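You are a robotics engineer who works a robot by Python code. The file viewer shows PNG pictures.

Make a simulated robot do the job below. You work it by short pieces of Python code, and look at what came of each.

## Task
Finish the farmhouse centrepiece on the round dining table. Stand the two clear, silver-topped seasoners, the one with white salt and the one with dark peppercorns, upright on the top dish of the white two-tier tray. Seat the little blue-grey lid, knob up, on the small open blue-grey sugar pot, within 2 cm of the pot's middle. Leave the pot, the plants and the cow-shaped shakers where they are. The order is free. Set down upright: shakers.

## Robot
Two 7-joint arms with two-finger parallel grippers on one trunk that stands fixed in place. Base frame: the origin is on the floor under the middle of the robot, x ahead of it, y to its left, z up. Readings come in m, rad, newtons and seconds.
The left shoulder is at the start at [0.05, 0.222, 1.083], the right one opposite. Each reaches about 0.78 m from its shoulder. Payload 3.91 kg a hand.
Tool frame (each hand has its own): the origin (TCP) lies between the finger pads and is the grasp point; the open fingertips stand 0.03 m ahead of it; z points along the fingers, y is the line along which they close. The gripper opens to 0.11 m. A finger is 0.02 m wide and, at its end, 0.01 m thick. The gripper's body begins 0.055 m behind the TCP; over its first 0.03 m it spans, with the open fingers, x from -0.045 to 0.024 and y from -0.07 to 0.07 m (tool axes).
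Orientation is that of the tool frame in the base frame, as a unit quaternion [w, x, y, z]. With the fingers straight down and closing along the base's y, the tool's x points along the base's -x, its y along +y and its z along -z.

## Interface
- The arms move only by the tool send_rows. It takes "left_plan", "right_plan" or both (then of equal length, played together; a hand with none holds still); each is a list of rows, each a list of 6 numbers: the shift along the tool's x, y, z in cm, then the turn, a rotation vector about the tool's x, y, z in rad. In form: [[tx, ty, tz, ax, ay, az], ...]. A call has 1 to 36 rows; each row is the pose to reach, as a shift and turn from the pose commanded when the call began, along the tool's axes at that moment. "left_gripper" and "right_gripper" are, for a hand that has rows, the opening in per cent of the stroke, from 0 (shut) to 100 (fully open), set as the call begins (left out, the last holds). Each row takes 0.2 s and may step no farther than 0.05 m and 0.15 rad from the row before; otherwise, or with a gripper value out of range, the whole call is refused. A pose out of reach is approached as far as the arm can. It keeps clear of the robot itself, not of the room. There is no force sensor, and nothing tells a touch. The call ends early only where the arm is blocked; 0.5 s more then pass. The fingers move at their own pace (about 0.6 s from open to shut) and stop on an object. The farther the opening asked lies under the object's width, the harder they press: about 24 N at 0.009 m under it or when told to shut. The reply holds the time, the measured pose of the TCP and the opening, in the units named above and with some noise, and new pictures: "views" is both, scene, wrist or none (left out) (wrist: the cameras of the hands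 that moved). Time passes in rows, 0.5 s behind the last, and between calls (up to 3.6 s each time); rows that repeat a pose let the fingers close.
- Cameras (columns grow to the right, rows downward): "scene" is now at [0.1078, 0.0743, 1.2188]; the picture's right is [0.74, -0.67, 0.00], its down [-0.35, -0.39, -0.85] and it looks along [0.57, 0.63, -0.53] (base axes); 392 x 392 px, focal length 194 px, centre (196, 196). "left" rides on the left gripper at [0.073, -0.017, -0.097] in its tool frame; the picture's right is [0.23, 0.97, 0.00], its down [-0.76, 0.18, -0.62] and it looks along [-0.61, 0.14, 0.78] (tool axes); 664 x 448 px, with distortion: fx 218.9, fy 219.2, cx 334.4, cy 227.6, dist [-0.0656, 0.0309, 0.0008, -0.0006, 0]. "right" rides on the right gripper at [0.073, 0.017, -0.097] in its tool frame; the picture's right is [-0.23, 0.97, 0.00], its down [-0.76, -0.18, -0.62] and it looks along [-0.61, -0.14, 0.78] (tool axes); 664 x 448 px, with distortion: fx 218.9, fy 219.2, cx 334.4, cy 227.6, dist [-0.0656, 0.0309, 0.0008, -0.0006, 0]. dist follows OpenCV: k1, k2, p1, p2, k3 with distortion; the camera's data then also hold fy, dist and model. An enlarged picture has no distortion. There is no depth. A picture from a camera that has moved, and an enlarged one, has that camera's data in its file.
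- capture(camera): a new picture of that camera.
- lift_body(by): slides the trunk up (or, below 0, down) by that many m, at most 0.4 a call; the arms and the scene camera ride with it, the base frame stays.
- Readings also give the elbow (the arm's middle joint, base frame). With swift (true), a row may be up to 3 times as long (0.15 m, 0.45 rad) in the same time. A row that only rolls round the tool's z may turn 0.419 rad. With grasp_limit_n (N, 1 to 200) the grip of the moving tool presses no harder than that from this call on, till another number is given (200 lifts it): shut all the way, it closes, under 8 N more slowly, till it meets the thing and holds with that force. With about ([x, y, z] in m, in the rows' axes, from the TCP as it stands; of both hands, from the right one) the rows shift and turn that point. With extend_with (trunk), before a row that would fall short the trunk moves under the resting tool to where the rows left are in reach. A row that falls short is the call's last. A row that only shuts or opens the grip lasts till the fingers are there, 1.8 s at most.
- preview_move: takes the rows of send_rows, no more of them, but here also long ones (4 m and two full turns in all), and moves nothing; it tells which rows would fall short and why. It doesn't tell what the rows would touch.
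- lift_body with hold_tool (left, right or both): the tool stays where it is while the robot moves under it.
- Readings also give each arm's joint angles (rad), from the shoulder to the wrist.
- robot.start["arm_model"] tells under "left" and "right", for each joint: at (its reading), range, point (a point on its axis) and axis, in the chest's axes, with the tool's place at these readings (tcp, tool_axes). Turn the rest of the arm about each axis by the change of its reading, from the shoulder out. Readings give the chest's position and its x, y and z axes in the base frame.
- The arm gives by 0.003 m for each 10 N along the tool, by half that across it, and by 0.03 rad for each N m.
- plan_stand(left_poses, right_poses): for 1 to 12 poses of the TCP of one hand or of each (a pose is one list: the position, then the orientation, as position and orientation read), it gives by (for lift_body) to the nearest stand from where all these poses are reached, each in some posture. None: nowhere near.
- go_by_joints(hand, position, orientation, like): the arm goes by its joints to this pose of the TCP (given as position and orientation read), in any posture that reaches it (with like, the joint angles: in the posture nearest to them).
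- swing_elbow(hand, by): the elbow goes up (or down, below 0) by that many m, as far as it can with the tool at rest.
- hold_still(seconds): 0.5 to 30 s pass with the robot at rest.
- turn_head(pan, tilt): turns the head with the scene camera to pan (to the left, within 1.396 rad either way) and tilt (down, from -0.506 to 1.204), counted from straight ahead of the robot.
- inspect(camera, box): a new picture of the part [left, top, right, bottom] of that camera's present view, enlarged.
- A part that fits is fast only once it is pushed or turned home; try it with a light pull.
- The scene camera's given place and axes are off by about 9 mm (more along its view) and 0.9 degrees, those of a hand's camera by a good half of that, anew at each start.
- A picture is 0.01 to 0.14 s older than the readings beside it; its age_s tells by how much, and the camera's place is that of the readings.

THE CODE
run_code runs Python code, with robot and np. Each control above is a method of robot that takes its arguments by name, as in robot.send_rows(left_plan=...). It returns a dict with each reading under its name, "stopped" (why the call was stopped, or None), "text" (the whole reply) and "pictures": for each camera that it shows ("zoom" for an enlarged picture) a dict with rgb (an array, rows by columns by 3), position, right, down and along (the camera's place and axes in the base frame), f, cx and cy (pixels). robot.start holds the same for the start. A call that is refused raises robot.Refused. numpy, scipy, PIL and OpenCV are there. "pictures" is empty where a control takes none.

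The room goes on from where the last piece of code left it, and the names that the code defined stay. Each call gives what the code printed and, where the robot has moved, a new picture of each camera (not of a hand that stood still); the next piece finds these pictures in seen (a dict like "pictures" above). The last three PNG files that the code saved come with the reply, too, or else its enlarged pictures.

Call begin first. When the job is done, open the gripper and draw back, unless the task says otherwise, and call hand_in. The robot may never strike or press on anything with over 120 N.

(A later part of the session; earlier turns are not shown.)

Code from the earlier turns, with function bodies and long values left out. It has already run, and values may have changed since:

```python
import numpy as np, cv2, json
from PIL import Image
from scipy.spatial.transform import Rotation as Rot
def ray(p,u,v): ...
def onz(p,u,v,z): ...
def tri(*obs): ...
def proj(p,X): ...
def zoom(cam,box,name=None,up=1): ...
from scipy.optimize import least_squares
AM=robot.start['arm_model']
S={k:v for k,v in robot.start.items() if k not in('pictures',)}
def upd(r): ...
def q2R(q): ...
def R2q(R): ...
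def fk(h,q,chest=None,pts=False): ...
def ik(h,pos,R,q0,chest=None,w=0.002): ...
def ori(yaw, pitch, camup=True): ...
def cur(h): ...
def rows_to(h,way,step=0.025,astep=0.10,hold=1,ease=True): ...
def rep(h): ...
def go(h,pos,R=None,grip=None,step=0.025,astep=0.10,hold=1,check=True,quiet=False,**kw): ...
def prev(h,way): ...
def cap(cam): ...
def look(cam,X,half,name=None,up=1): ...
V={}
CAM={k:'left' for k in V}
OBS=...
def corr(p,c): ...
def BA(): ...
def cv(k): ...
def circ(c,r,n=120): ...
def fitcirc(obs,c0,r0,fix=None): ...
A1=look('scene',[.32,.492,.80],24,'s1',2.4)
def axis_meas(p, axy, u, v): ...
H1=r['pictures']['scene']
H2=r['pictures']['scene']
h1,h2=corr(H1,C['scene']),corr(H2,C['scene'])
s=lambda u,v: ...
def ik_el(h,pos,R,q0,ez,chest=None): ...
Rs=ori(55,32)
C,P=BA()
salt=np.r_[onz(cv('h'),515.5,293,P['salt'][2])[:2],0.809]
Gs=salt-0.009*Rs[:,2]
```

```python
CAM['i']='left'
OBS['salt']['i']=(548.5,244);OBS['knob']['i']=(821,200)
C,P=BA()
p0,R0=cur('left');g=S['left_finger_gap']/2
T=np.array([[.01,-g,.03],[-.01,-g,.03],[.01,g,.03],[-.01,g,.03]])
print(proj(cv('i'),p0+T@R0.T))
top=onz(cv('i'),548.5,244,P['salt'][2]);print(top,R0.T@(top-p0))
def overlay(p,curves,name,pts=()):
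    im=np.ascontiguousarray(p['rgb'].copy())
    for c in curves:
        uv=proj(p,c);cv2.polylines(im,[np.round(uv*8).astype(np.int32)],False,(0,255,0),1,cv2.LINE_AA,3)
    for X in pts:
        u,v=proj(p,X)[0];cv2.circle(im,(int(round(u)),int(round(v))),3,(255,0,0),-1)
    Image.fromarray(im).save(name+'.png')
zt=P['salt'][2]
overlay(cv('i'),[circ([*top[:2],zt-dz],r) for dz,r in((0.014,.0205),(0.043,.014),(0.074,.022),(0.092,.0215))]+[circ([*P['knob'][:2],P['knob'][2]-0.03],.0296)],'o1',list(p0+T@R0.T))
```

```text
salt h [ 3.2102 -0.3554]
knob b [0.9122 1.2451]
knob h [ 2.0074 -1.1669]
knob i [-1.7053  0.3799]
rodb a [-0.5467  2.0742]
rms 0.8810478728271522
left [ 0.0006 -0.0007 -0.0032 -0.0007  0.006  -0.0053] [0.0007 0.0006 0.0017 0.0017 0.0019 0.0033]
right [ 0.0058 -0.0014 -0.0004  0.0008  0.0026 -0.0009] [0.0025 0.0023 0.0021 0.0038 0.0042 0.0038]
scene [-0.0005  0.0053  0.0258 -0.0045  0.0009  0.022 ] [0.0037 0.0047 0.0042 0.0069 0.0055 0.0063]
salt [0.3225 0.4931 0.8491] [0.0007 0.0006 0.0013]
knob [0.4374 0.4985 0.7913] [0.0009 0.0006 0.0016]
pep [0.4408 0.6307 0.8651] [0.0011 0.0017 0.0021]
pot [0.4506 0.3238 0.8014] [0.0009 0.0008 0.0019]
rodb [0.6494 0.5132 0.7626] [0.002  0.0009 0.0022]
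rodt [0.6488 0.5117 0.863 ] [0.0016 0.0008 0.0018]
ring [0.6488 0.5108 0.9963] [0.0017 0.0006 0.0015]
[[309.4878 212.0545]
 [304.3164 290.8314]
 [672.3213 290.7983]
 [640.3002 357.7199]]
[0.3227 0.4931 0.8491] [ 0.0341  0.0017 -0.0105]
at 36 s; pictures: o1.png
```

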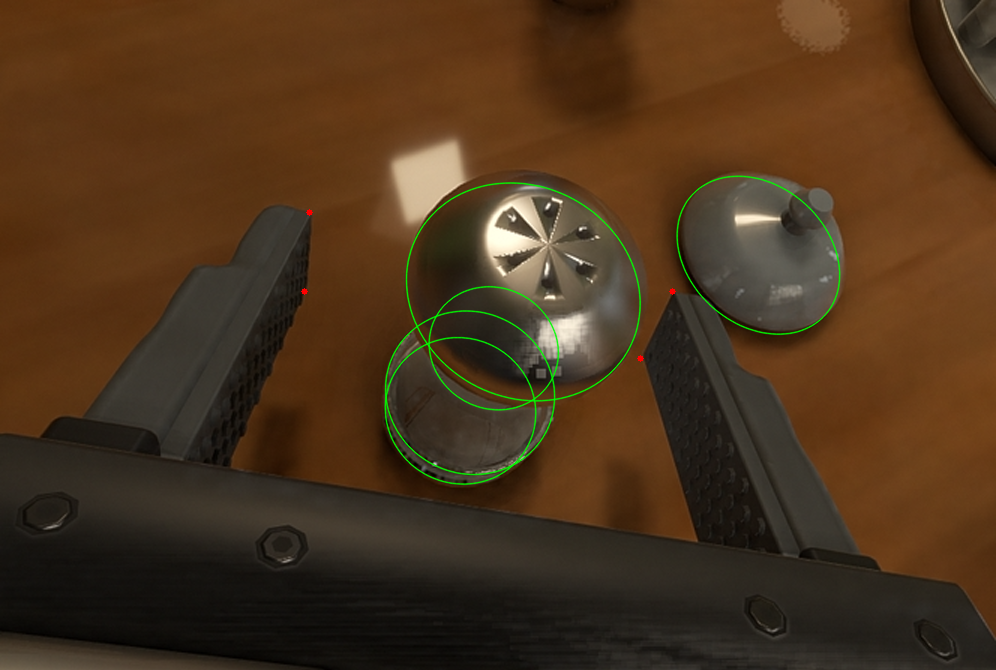

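```python
salt=np.array([.3227,.4931,.8065]);Gs=salt-0.009*Rs[:,2]
go('left',Gs,Rs,step=0.004,hold=2)
def grip(h,pc,n=4,**kw):
    r=upd(robot.send_rows(**{h+'_plan':[[0]*6]*n,h+'_gripper':pc},**kw));rep(h);return r
grip('left',50,3)
grip('left',0,8,grasp_limit_n=16)
V['j']=look('left',salt,110,'vj',1.5);GP=cur('left')
```

```text
left pos [0.3177 0.4888 0.8109] z [ 0.489  0.698 -0.524] y [ 0.819 -0.574  0.001] gap 0.0829 q [-0.41, 1.066, -0.367, 1.943, -0.337, -1.297, -1.18] elbow [0.0069, 0.4807, 1.0533] chest z 1.1983 stopped None
left pos [0.3174 0.489  0.8108] z [ 0.491  0.691 -0.529] y [ 0.817 -0.576  0.006] gap 0.0547 q [-0.414, 1.07, -0.363, 1.946, -0.328, -1.292, -1.176] elbow [0.0057, 0.4811, 1.0548] chest z 1.1983 stopped None
left pos [0.3175 0.4889 0.8108] z [ 0.488  0.693 -0.53 ] y [ 0.819 -0.573  0.005] gap 0.0341 q [-0.414, 1.07, -0.363, 1.946, -0.328, -1.29, -1.176] elbow [0.0057, 0.4811, 1.0548] chest z 1.1983 stopped None
at 40 s; pictures: scene, left, vj.png
```

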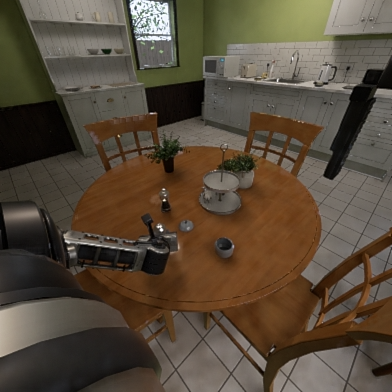

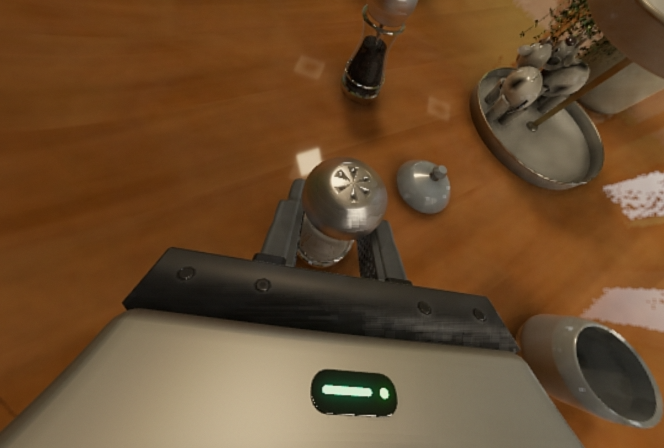

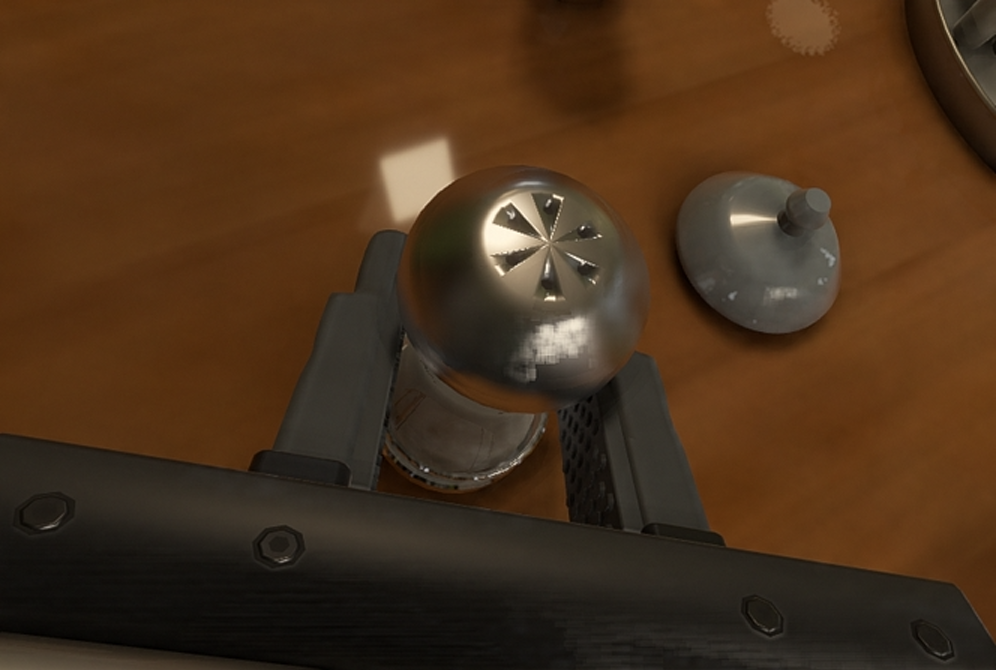

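```python
go('left',Gs+[0,0,.03],Rs,step=0.008)
go('left',Gs+[0.01,0,.15],Rs,step=0.02)
upd(robot.hold_still(seconds=0.6));rep('left')
V['k']=zoom('left',[160,115,488,336],'vk',1.5);V['k']['tool']=cur('left')
for k in 'jk':
    p0,R0=V[k]['tool'];print(k,V[k]['f'],V[k]['cx'],V[k]['cy'])
look('right',salt+[0,0,.15],50,'r1',1.5);
```

```text
left pos [0.3192 0.4858 0.8421] z [ 0.487  0.693 -0.531] y [ 0.817 -0.576 -0.003] gap 0.0341 q [-0.452, 1.148, -0.307, 2.047, -0.253, -1.354, -1.192] elbow [0.0134, 0.4901, 1.0776] chest z 1.1983 stopped None
left pos [0.3293 0.4851 0.9606] z [ 0.483  0.699 -0.527] y [ 0.823 -0.568  0.   ] gap 0.0341 q [-0.873, 1.328, 0.339, 2.328, 0.051, -1.494, -1.3] elbow [0.01, 0.5126, 1.1478] chest z 1.2034 stopped None
left pos [0.3291 0.4851 0.9602] z [ 0.484  0.699 -0.526] y [ 0.822 -0.57  -0.001] gap 0.0341 q [-0.873, 1.328, 0.337, 2.327, 0.047, -1.494, -1.299] elbow [0.01, 0.5126, 1.1478] chest z 1.2034 stopped None
j 644.8499999999999 492.25 374.65
k 641.7 529.3 342.4
at 44 s; pictures: scene, left, vk.png, r1.png
```

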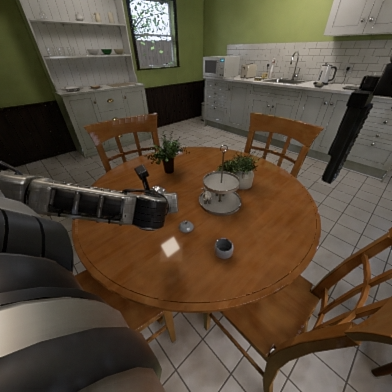

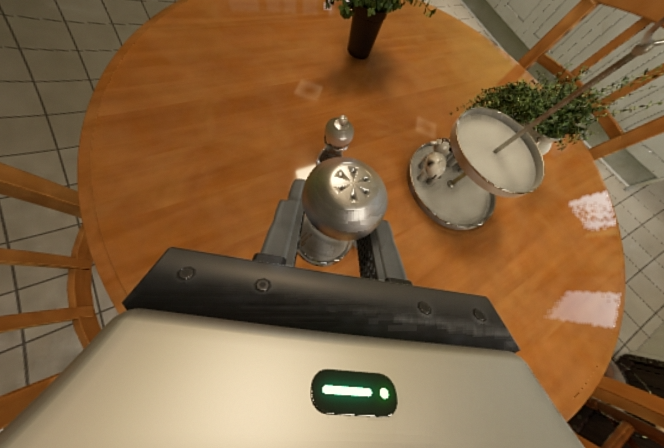

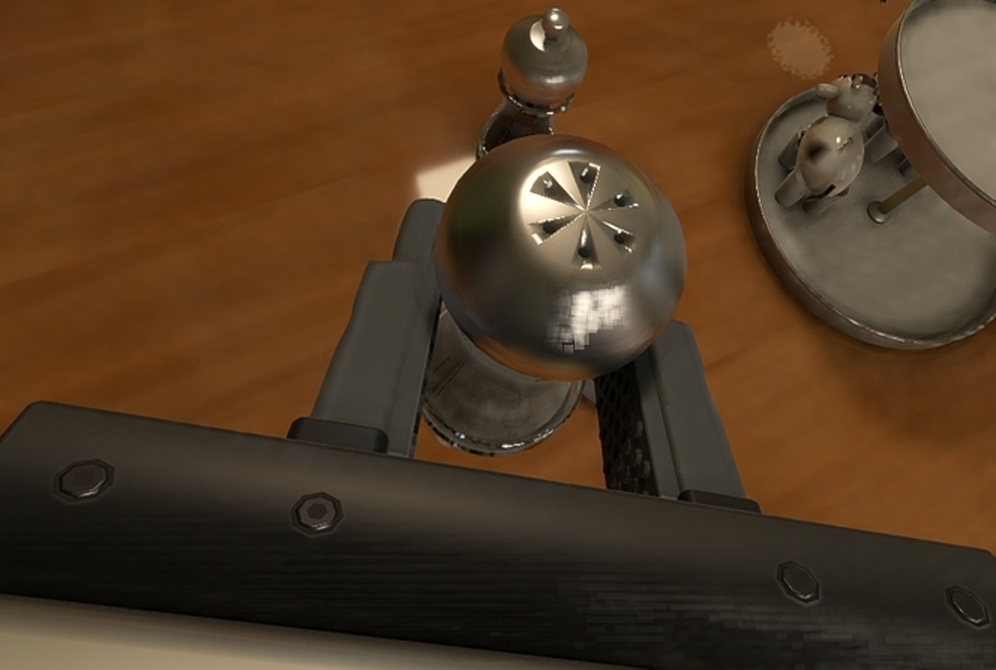

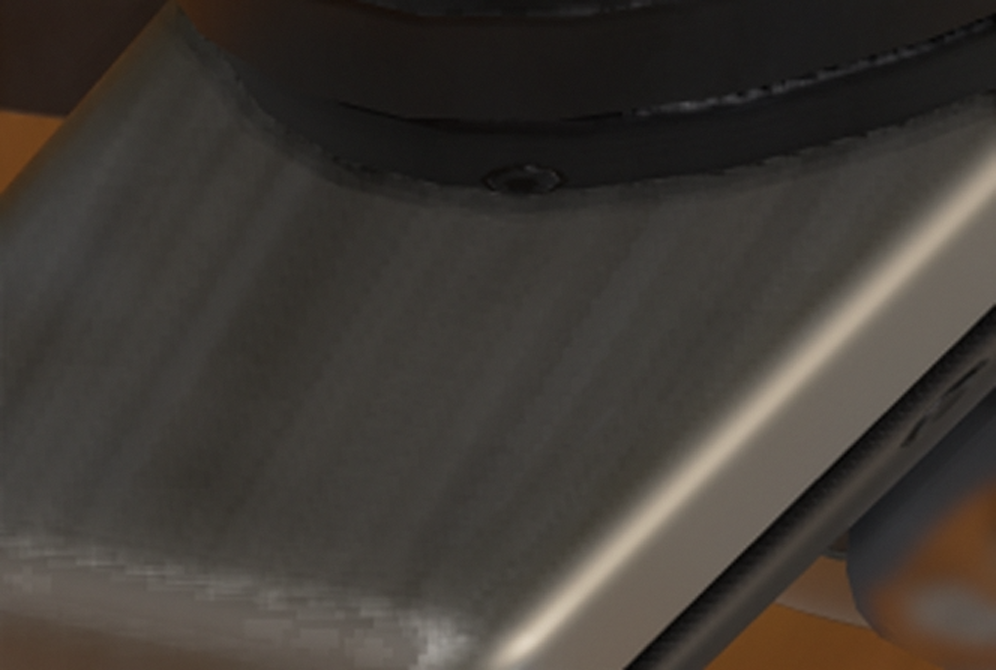

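```python
Cd=P['rodt'].copy()
def spot(ang,r): return Cd[:2]+r*np.array([np.cos(np.radians(ang)),np.sin(np.radians(ang))])
off_s=GP[1].T@(np.array([.3227,.4931,.757])-GP[0]);print('base in tool',off_s)
RB=ori(58,32);B=np.r_[spot(268,0.040),0.8635];TB=B-RB@off_s;print(TB)
prev('left',[([0.45,0.44,0.99],RB),(TB+[-.04,-.05,.055],RB),(TB+[0,0,.04],RB),(TB,RB)])
go('left',np.array([0.45,0.44,0.99]),RB,step=0.02)
upd(robot.hold_still(seconds=0.6))
V['l']=zoom('left',[330,20,630,290],'vl',1.5);V['l']['tool']=cur('left')
go('left',TB+[-.05,-.05,.055],RB,step=0.02)
upd(robot.hold_still(seconds=0.6));rep('left')
V['m']=zoom('left',[200,20,560,290],'vm',1.5);V['m']['tool']=cur('left')
```

```text
base in tool [-0.0422  0.0016  0.034 ]
[0.6427 0.4672 0.9173]
every row is in reach
left pos [0.4476 0.4411 0.9902] z [ 0.456  0.714 -0.532] y [ 0.845 -0.535  0.006] gap 0.0341 q [0.326, 0.965, -0.449, 2.032, 0.003, -1.74, -1.695] elbow [0.127, 0.4616, 1.0435] chest z 1.2049 stopped None
left pos [0.5936 0.4173 0.9709] z [ 0.449  0.721 -0.528] y [ 0.849 -0.528  0.001] gap 0.0341 q [0.77, 0.586, -0.656, 1.356, -0.147, -1.529, -1.806] elbow [0.2382, 0.3758, 1.0335] chest z 1.2049 stopped None
left pos [0.5936 0.4171 0.9711] z [ 0.448  0.723 -0.525] y [ 0.85  -0.527  0.   ] gap 0.0341 q [0.771, 0.586, -0.656, 1.356, -0.147, -1.529, -1.805] elbow [0.2382, 0.3758, 1.0335] chest z 1.2049 stopped None
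at 50 s; pictures: scene, left, vl.png, vm.png
```

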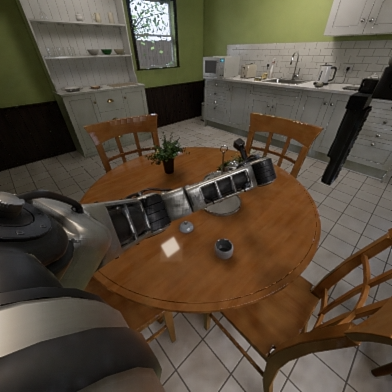

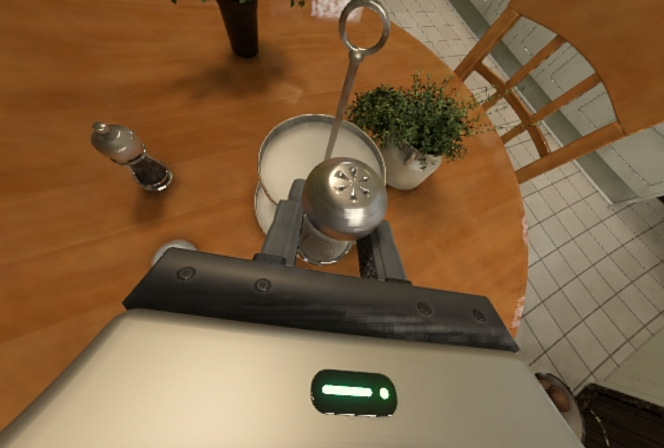

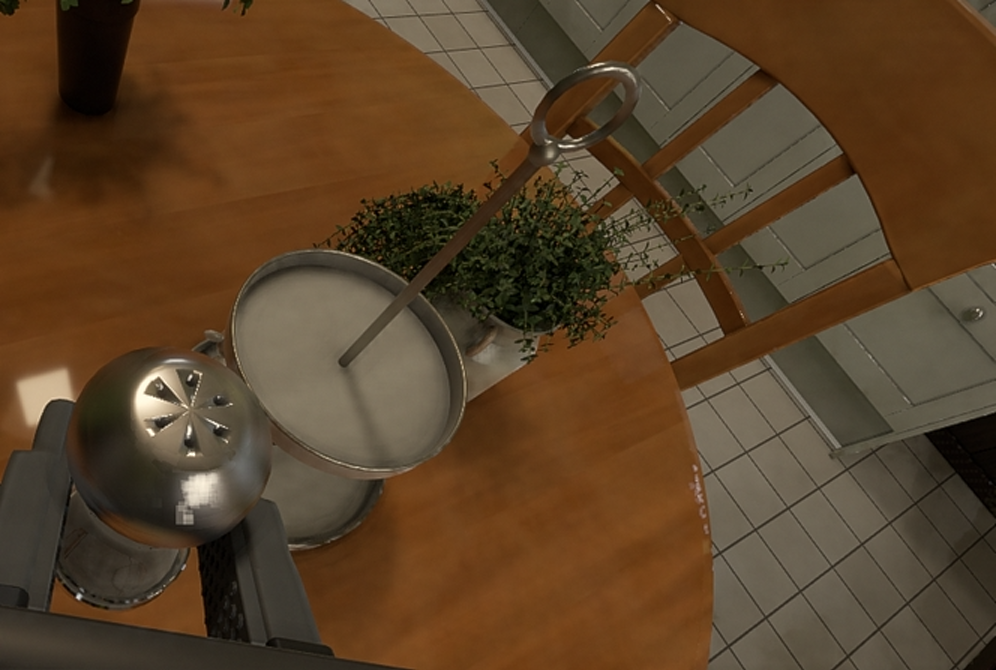

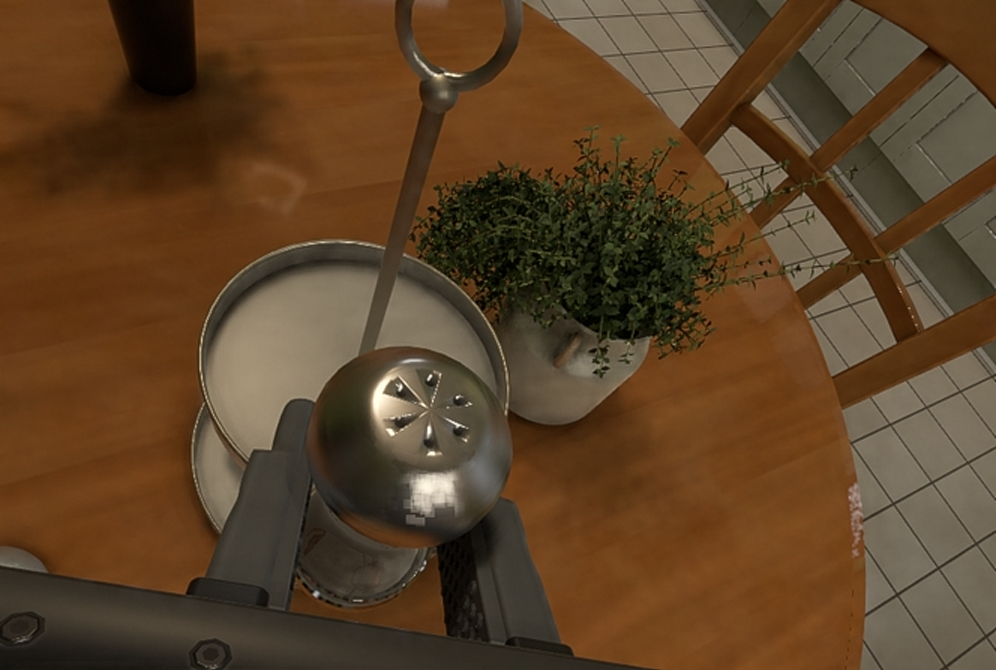

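```python
CAM['l']=CAM['m']=CAM['k']='left'
OBS['rodt']['l']=(344,362);OBS['ring']['l']=(544,153);OBS['ring']['m']=(439,93);OBS['rodb']['k']=(878,211);OBS['pep']['k']=(555,22)
C,P=BA();Cd=P['rodt'].copy()
print('dish rim',fitcirc([(cv('f'),[(570,385),(897,430),(710,257),(745,568),(620,507),(840,545),(610,295),(850,320)]),(cv('g'),[(703,195),(1026,280),(820,101),(915,375),(760,302),(1000,345)]),(cv('l'),[(232,330),(310,251),(465,395),(385,470),(280,430)]),(cv('m'),[(201,360),(330,241),(507,400),(240,275),(232,450)])],[.648,.512,.88],.08))
overlay(cv('l'),[circ(Cd,.072),circ(Cd+[0,0,.013],.076),circ(np.r_[spot(268,.04),Cd[2]],.022),circ(np.r_[spot(140,.04),Cd[2]],.022)],'o1',[Cd])
overlay(cv('m'),[circ(Cd,.072),circ(Cd+[0,0,.013],.076),circ(np.r_[spot(268,.04),Cd[2]],.022),circ(np.r_[spot(140,.04),Cd[2]],.022)],'o2',[Cd])
# salt foot height from the side view
a=corr(A1,C['scene']);top=onz(a,423,208,P['salt'][2])
overlay(a,[circ([*top[:2],z],.0215) for z in (0.754,0.758)],'o3')
```

```text
salt h [ 3.2424 -0.4148]
knob b [1.0343 1.2684]
knob h [ 1.8504 -1.3378]
knob i [-2.1437  0.246 ]
rodb a [-0.488   2.0294]
ring l [-0.1917  3.7753]
rms 0.9318265888848812
left [ 0.0003 -0.0006 -0.0042 -0.001   0.0062 -0.004 ] [0.0006 0.0005 0.0013 0.0016 0.0015 0.0028]
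right [ 0.0054 -0.0014 -0.0014  0.      0.0024 -0.0009] [0.0021 0.0023 0.0021 0.0028 0.004  0.0033]
scene [-0.0006  0.0051  0.0246 -0.0043  0.001   0.0215] [0.0038 0.0046 0.004  0.0068 0.0055 0.0057]
salt [0.3221 0.4931 0.8496] [0.0006 0.0005 0.0013]
knob [0.4371 0.4984 0.7918] [0.0008 0.0006 0.0015]
pep [0.4406 0.6312 0.8653] [0.001  0.0015 0.0019]
pot [0.4502 0.3236 0.802 ] [0.0009 0.0007 0.0017]
rodb [0.6493 0.5129 0.7633] [0.0018 0.0008 0.0019]
rodt [0.6488 0.5119 0.8637] [0.0014 0.0008 0.0015]
ring [0.6488 0.5109 0.9971] [0.0006 0.0005 0.001 ]
dish rim (array([0.6481, 0.5114, 0.8743, 0.0753]), np.float64(0.000956796778597348))
at 50 s; pictures: o1.png, o2.png, o3.png
```

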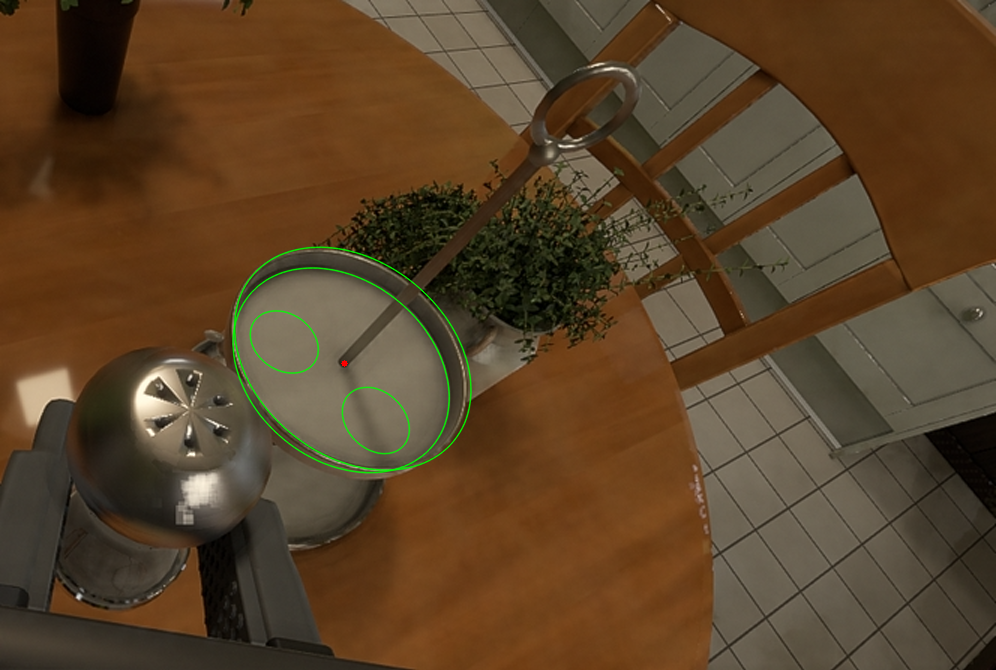

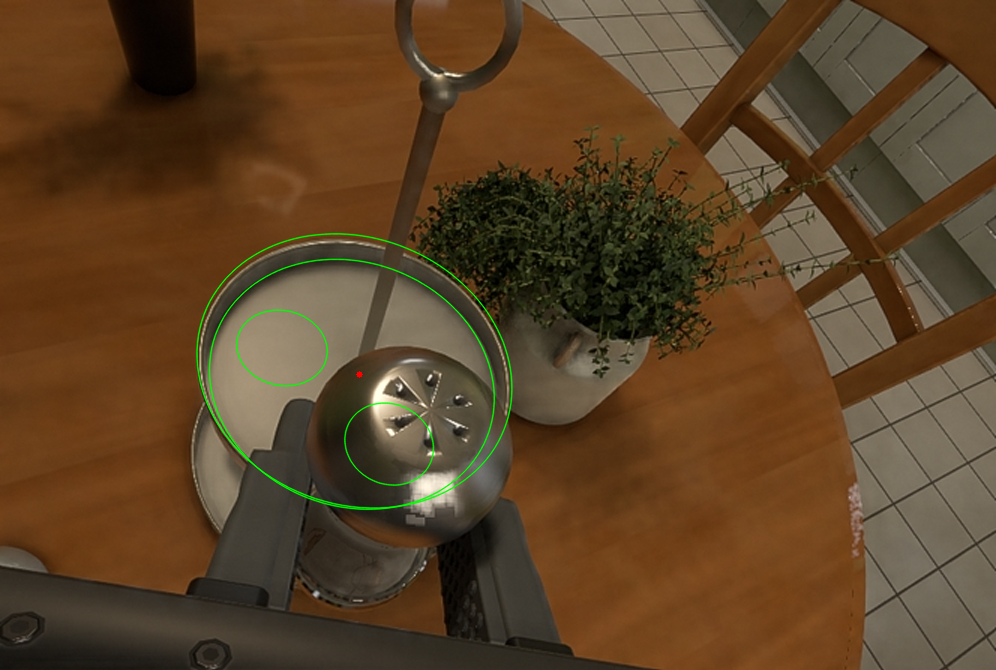

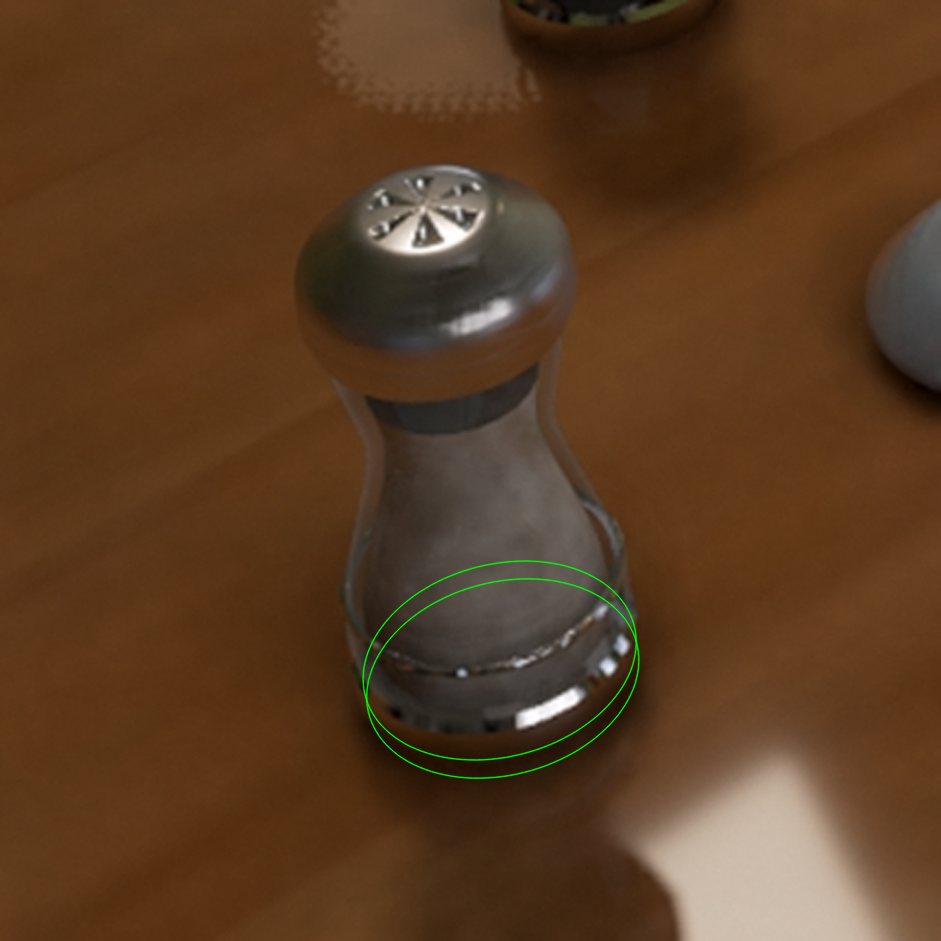

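```python
off_s=GP[1].T@(np.array([.3227,.4931,.757])-GP[0]);off_s[1]=0
B=np.r_[spot(268,0.041),Cd[2]];TB=B-RB@off_s;print(TB)
go('left',TB+[0,0,.04],RB,step=0.012)
go('left',TB+[0,0,.008],RB,step=0.006)
upd(robot.hold_still(seconds=0.6));rep('left')
V['n']=zoom('left',[200,60,470,290],'vn',1.5);V['n']['tool']=cur('left');CAM['n']='left'
overlay(cv('n'),[circ(Cd,.072),circ(Cd+[0,0,.011],.0753),circ(B,.022),np.array([Cd,Cd+[0,0,.13]])],'o1',[Cd])
look('right',B+[0,0,.03],45,'r1',1.5);
```

```text
[0.644  0.4655 0.9175]
left pos [0.644  0.4677 0.9561] z [ 0.441  0.719 -0.536] y [ 0.851 -0.525 -0.003] gap 0.0341 q [0.925, 0.513, -0.665, 0.939, -0.138, -1.258, -1.845] elbow [0.2716, 0.3589, 1.0615] chest z 1.2049 stopped None
left pos [0.6433 0.4641 0.9261] z [ 0.454  0.717 -0.529] y [ 0.844 -0.536 -0.001] gap 0.0341 q [0.901, 0.483, -0.686, 0.867, -0.176, -1.185, -1.784] elbow [0.2705, 0.3517, 1.0489] chest z 1.2049 stopped None
left pos [0.6434 0.4639 0.9263] z [ 0.454  0.717 -0.529] y [ 0.844 -0.536 -0.001] gap 0.0341 q [0.901, 0.483, -0.686, 0.867, -0.176, -1.185, -1.784] elbow [0.272, 0.3489, 1.0507] chest z 1.2049 stopped None
at 55 s; pictures: scene, left, vn.png, o1.png, r1.png
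```

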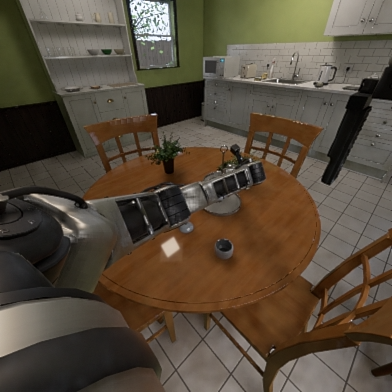

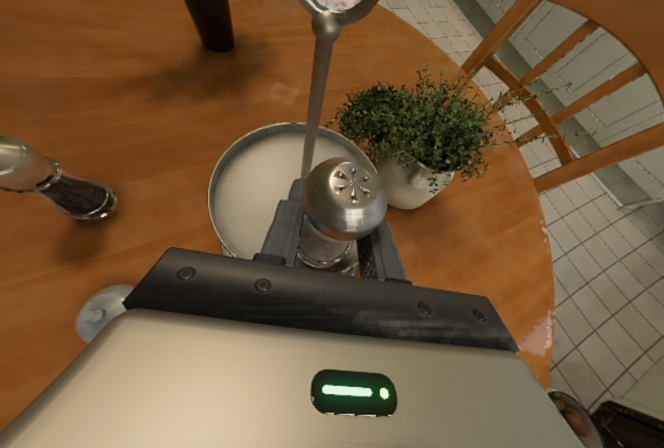

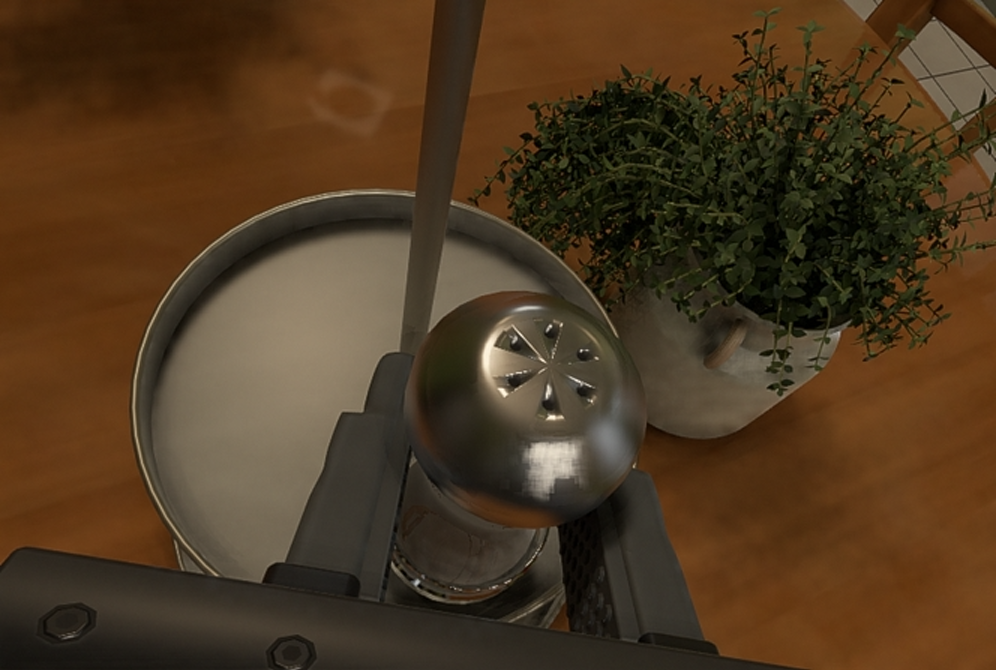

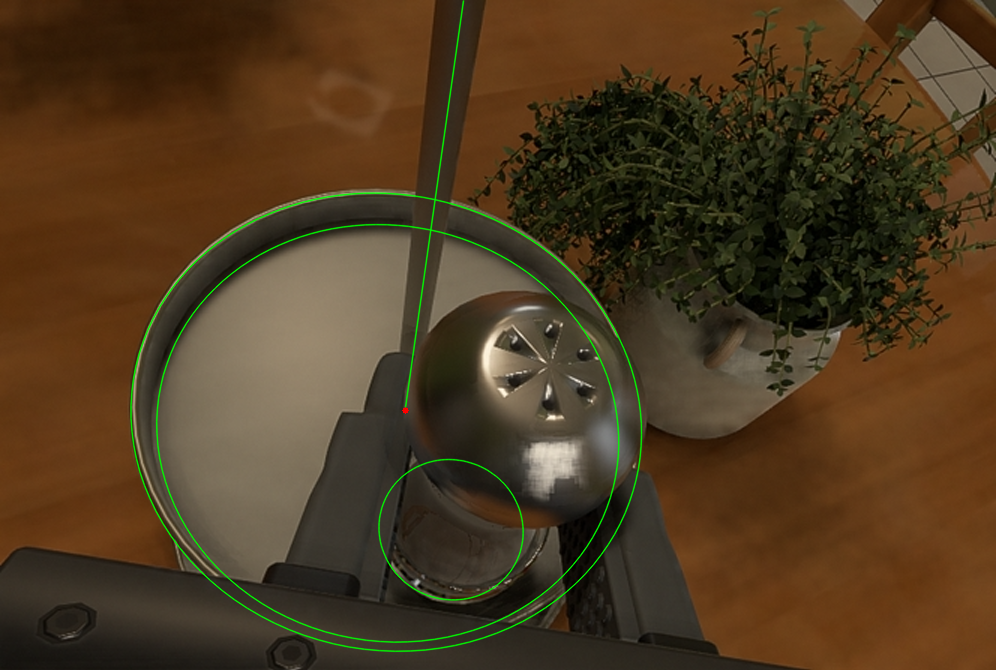

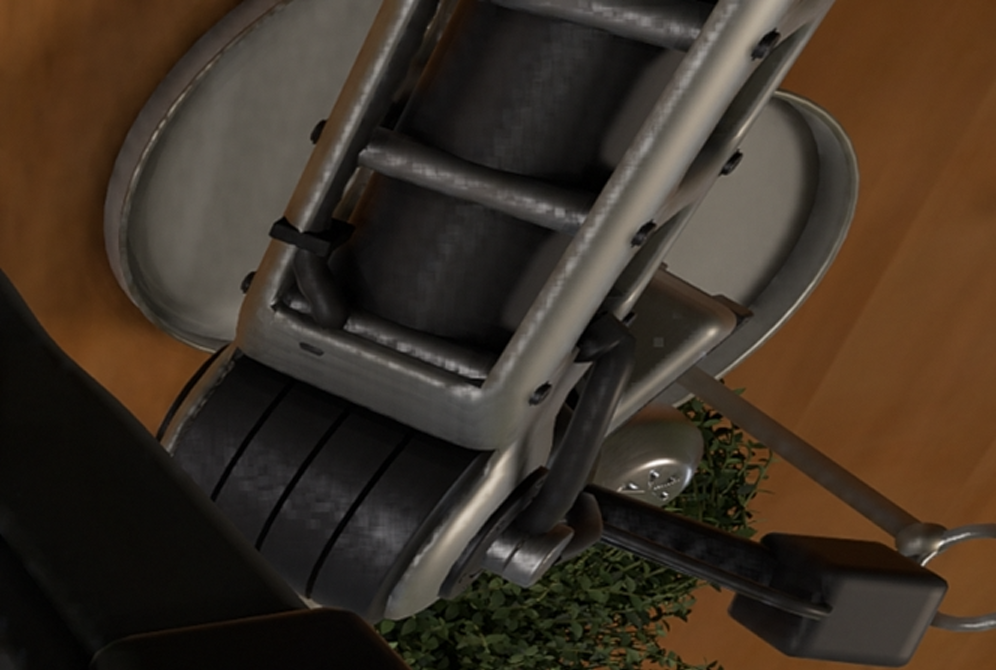

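```python
def nudge(h,d,n=2,hold=2,**kw):
    R=cur(h)[1];t=100*R.T@np.array(d,float)
    rows=[[float(v) for v in np.r_[t*(i+1)/n,0,0,0]] for i in range(n)];rows+= [rows[-1]]*hold
    return upd(robot.send_rows(**{h+'_plan':rows},**kw))
def shift(a,b,box):
    x0,y0,x1,y1=box
    A=cv2.cvtColor(a,cv2.COLOR_RGB2GRAY).astype(np.float32);Bm=cv2.cvtColor(b,cv2.COLOR_RGB2GRAY).astype(np.float32)
    m=min(30,x0,y0);res=cv2.matchTemplate(Bm[y0-m:y1+m,x0-m:x1+m],A[y0:y1,x0:x1],cv2.TM_CCOEFF_NORMED)
    _,mv,_,(i,j)=cv2.minMaxLoc(res)
    def sub(l,c,r): return 0.5*(l-r)/(l-2*c+r)
    dx=sub(*res[j,i-1:i+2]) if 0<i<res.shape[1]-1 else 0;dy=sub(*res[j-1:j+2,i]) if 0<j<res.shape[0]-1 else 0
    return np.array([i-m+dx,j-m+dy]).round(1)
BOX=[200,60,470,290]
def steps(n,dz,boxes,ref,BOX=BOX):
    for i in range(n):
        nudge('left',[0,0,dz]);z=zoom('left',BOX,'step',1.5);z['tool']=cur('left')
        p,R=cur('left');print(p,'pitch',round(np.degrees(np.arcsin(-R[2,2])),2),'gap',S['left_finger_gap'],{k:shift(ref['rgb'],z['rgb'],b).tolist() for k,b in boxes.items()},S['stopped'])
    return z
nudge('left',[0,0.0025,-0.003]);rep('left')
ref=zoom('left',BOX,'ref',1.5)
bx={'star':(490,315,605,425),'foot':(400,560,545,610),'rimL':(125,230,260,480),'rimT':(300,175,480,240),'plant':(640,150,850,300)}
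z=steps(4,-0.0013,bx,ref)
```

```text
left pos [0.6433 0.467  0.924 ] z [ 0.453  0.718 -0.528] y [ 0.845 -0.535 -0.002] gap 0.0341 q [0.899, 0.485, -0.686, 0.855, -0.176, -1.173, -1.782] elbow [0.2704, 0.35, 1.0483] chest z 1.2049 stopped None
[0.6441 0.4667 0.9224] pitch 31.89 gap 0.0341 {'star': [-0.0, 0.10000000149011612], 'foot': [0.0, -0.0], 'rimL': [-5.300000190734863, -1.2999999523162842], 'rimT': [-4.5, -2.0], 'plant': [-1.399999976158142, -1.7000000476837158]} None
[0.6436 0.4669 0.9211] pitch 31.93 gap 0.0341 {'star': [-0.0, 0.20000000298023224], 'foot': [0.0, -0.0], 'rimL': [-7.900000095367432, -3.0], 'rimT': [-3.4000000953674316, -5.699999809265137], 'plant': [1.7999999523162842, -4.800000190734863]} None
[0.6439 0.4655 0.92  ] pitch 31.89 gap 0.0341 {'star': [-0.10000000149011612, 0.20000000298023224], 'foot': [-0.10000000149011612, -0.10000000149011612], 'rimL': [-6.900000095367432, -6.400000095367432], 'rimT': [-2.5999999046325684, -8.699999809265137], 'plant': [3.0, -7.699999809265137]} None
[0.6446 0.4668 0.9198] pitch 31.89 gap 0.0341 {'star': [-0.10000000149011612, 0.30000001192092896], 'foot': [0.0, -0.10000000149011612], 'rimL': [-8.199999809265137, -8.100000381469727], 'rimT': [-1.5, -10.899999618530273], 'plant': [6.5, -9.5]} None
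at 59 s; pictures: scene, left, ref.png, step.png
```

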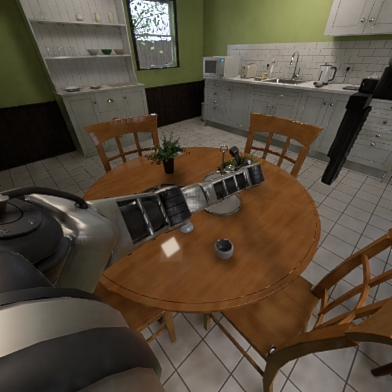

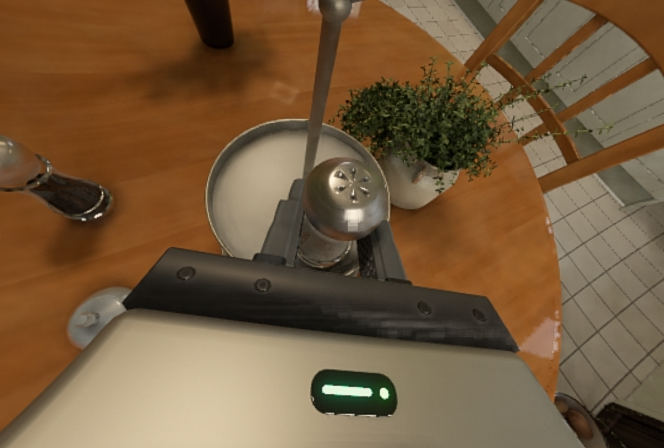

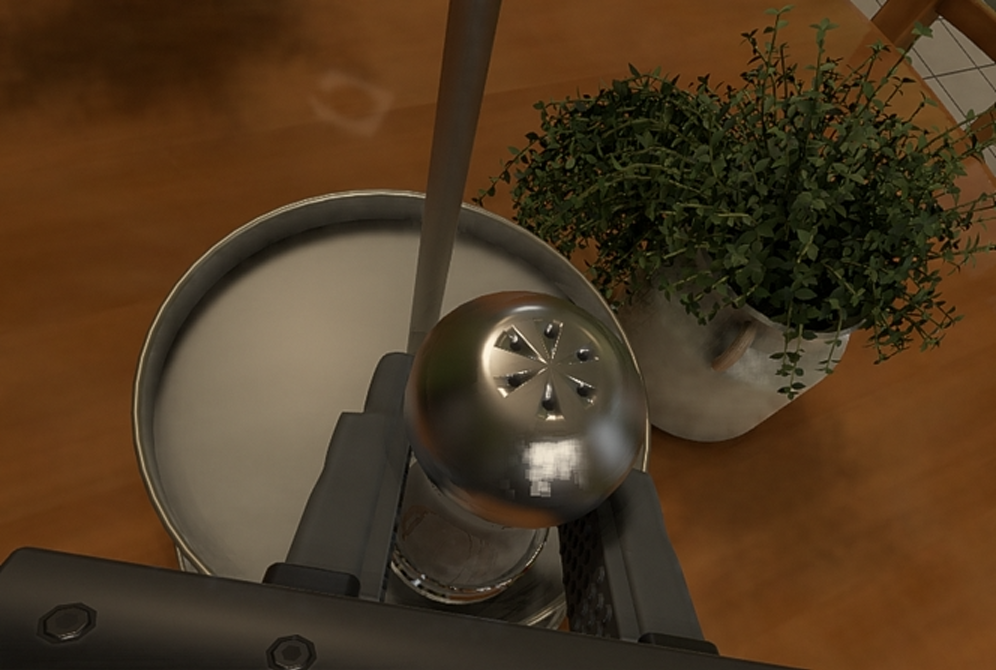

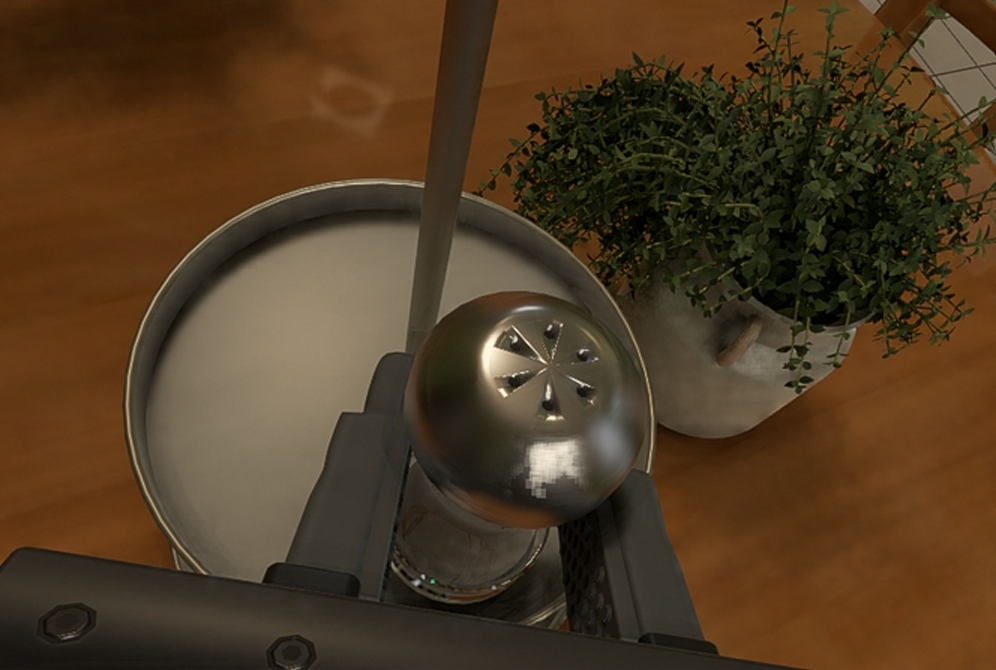

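```python
def shift0(a,b,box,_s=shift): return np.array([round(float(v),1) for v in _s(a,b,box)])
shift=shift0
ref=z
z=steps(3,-0.0011,bx,ref)
```

```text
[0.6446 0.4668 0.9193] pitch 31.89 gap 0.0341 {'star': [-0.0, 0.1], 'foot': [-0.0, -0.0], 'rimL': [-0.8, -0.5], 'rimT': [-0.0, -1.3], 'plant': [0.9, -1.1]} None
[0.6446 0.4671 0.9173] pitch 31.96 gap 0.0341 {'star': [-0.0, 0.2], 'foot': [0.1, 0.0], 'rimL': [-3.2, -3.4], 'rimT': [0.0, -4.7], 'plant': [3.2, -4.0]} None
[0.6446 0.4672 0.9168] pitch 31.89 gap 0.0341 {'star': [-0.1, 0.2], 'foot': [0.0, 0.1], 'rimL': [-3.7, -3.0], 'rimT': [0.2, -5.3], 'plant': [4.2, -4.5]} None
at 62 s; pictures: scene, step.png
```

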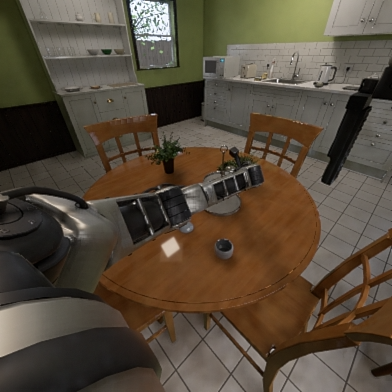

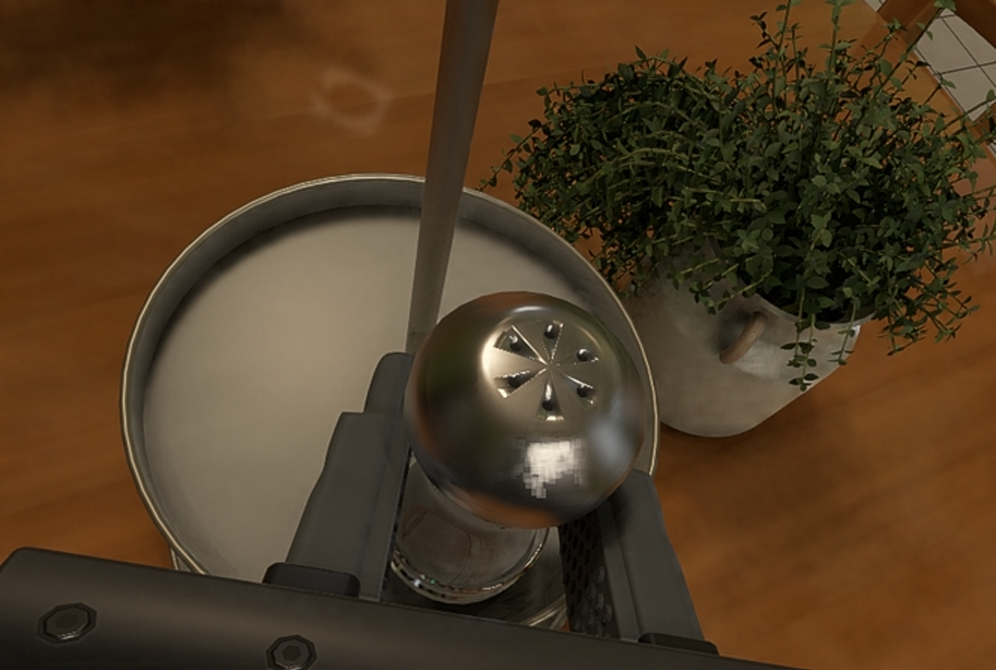

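```python
z=steps(2,-0.001,bx,ref)
```

```text
[0.6441 0.4666 0.9152] pitch 31.93 gap 0.0341 {'star': [-0.1, 0.3], 'foot': [0.0, -0.1], 'rimL': [-6.2, -6.2], 'rimT': [0.0, -8.7], 'plant': [5.8, -7.3]} None
[0.6441 0.4668 0.9147] pitch 31.93 gap 0.0341 {'star': [-0.1, 0.4], 'foot': [0.1, -0.1], 'rimL': [-7.0, -6.0], 'rimT': [-0.2, -9.3], 'plant': [7.0, -7.7]} None
at 64 s; pictures: scene, step.png
```

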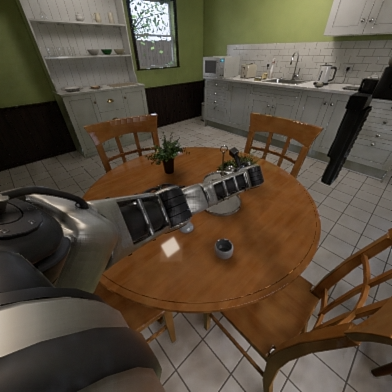

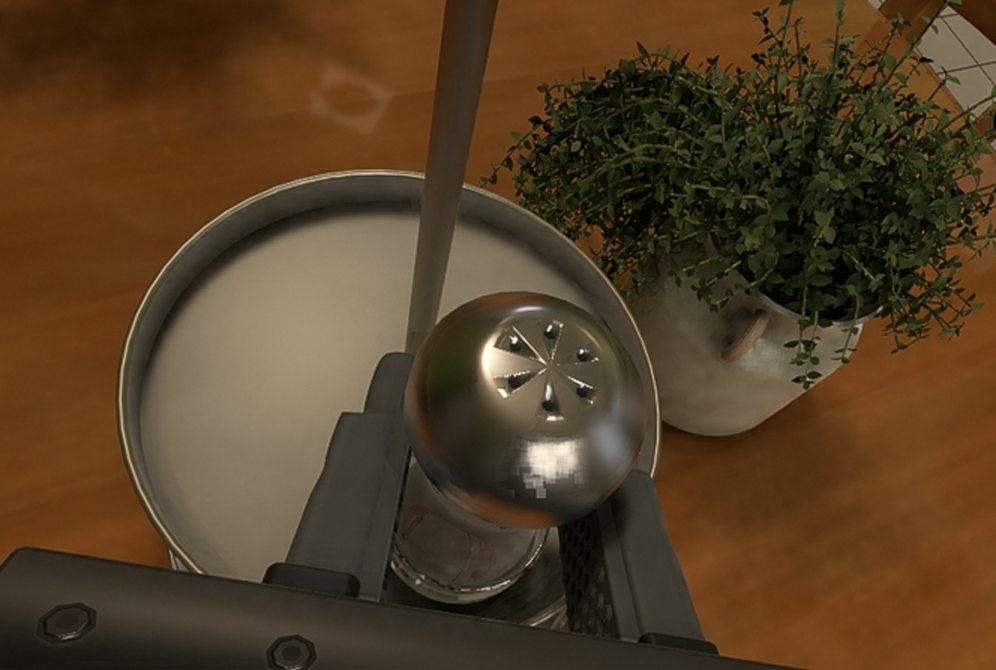

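```python
z=steps(3,-0.001,bx,ref)
```

```text
[0.6436 0.4662 0.9147] pitch 31.78 gap 0.0341 {'star': [-0.1, 0.1], 'foot': [0.1, 0.0], 'rimL': [-6.2, -8.5], 'rimT': [0.9, -10.8], 'plant': [6.6, -8.4]} None
[0.6434 0.4674 0.9149] pitch 31.65 gap 0.0341 {'star': [0.1, -2.4], 'foot': [0.1, 0.4], 'rimL': [-6.1, -8.6], 'rimT': [1.1, -10.5], 'plant': [6.8, -7.6]} None
[0.6435 0.4672 0.9149] pitch 31.71 gap 0.0341 {'star': [0.0, -3.0], 'foot': [0.0, 0.4], 'rimL': [-6.3, -8.1], 'rimT': [0.8, -10.0], 'plant': [6.6, -7.3]} None
at 67 s; pictures: scene, step.png
```

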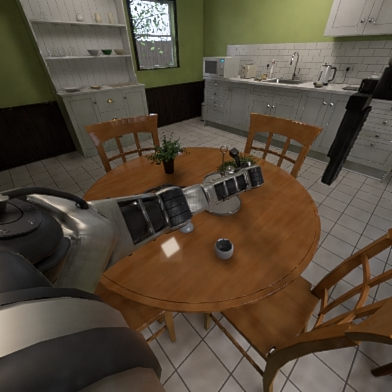

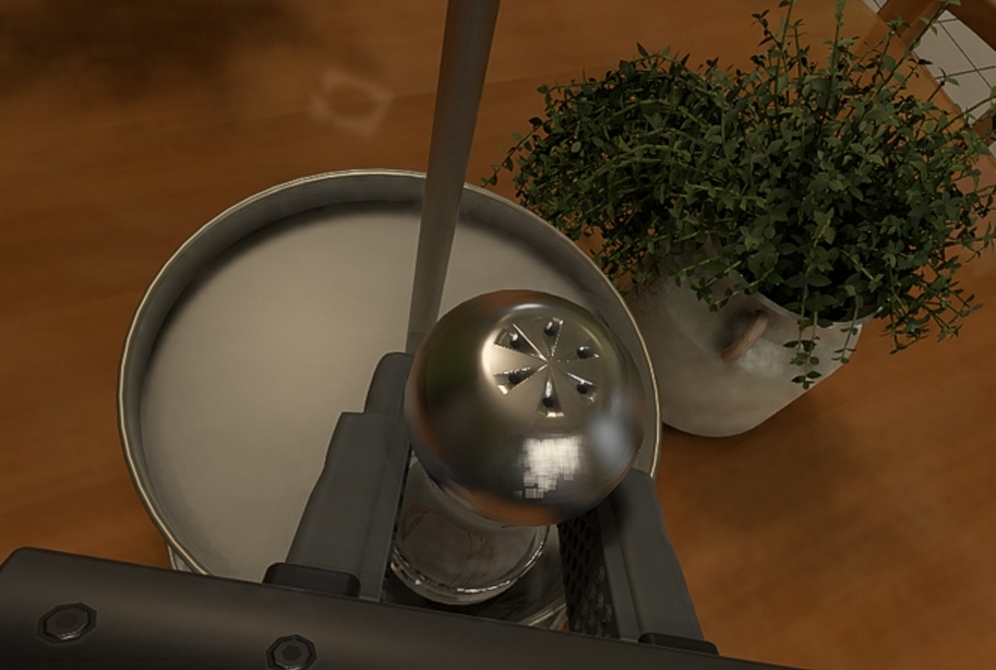

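```python
nudge('left',[0,0,0.002]);rep('left')
grip('left',38,3);grip('left',52,3)
z2=zoom('left',BOX,'step',1.5)
print({k:shift(z['rgb'],z2['rgb'],b).tolist() for k,b in bx.items()})
```

```text
left pos [0.6435 0.4673 0.915 ] z [ 0.455  0.719 -0.525] y [ 0.846 -0.534  0.001] gap 0.0341 q [0.897, 0.471, -0.693, 0.819, -0.19, -1.145, -1.759] elbow [0.2731, 0.3474, 1.0515] chest z 1.2059 stopped None
left pos [0.6433 0.4665 0.914 ] z [ 0.453  0.721 -0.524] y [ 0.847 -0.532 -0.   ] gap 0.0423 q [0.897, 0.471, -0.693, 0.819, -0.19, -1.143, -1.758] elbow [0.2731, 0.3474, 1.0515] chest z 1.2061 stopped None
left pos [0.6433 0.4665 0.9141] z [ 0.457  0.719 -0.524] y [ 0.845 -0.535  0.001] gap 0.0574 q [0.897, 0.471, -0.693, 0.819, -0.19, -1.143, -1.758] elbow [0.2731, 0.3474, 1.0515] chest z 1.2061 stopped None
{'star': [-0.9, -3.3], 'foot': [0.7, -0.9], 'rimL': [-2.1, -2.4], 'rimT': [-0.2, -3.1], 'plant': [1.2, -2.9]}
at 70 s; pictures: scene, left, step.png
```

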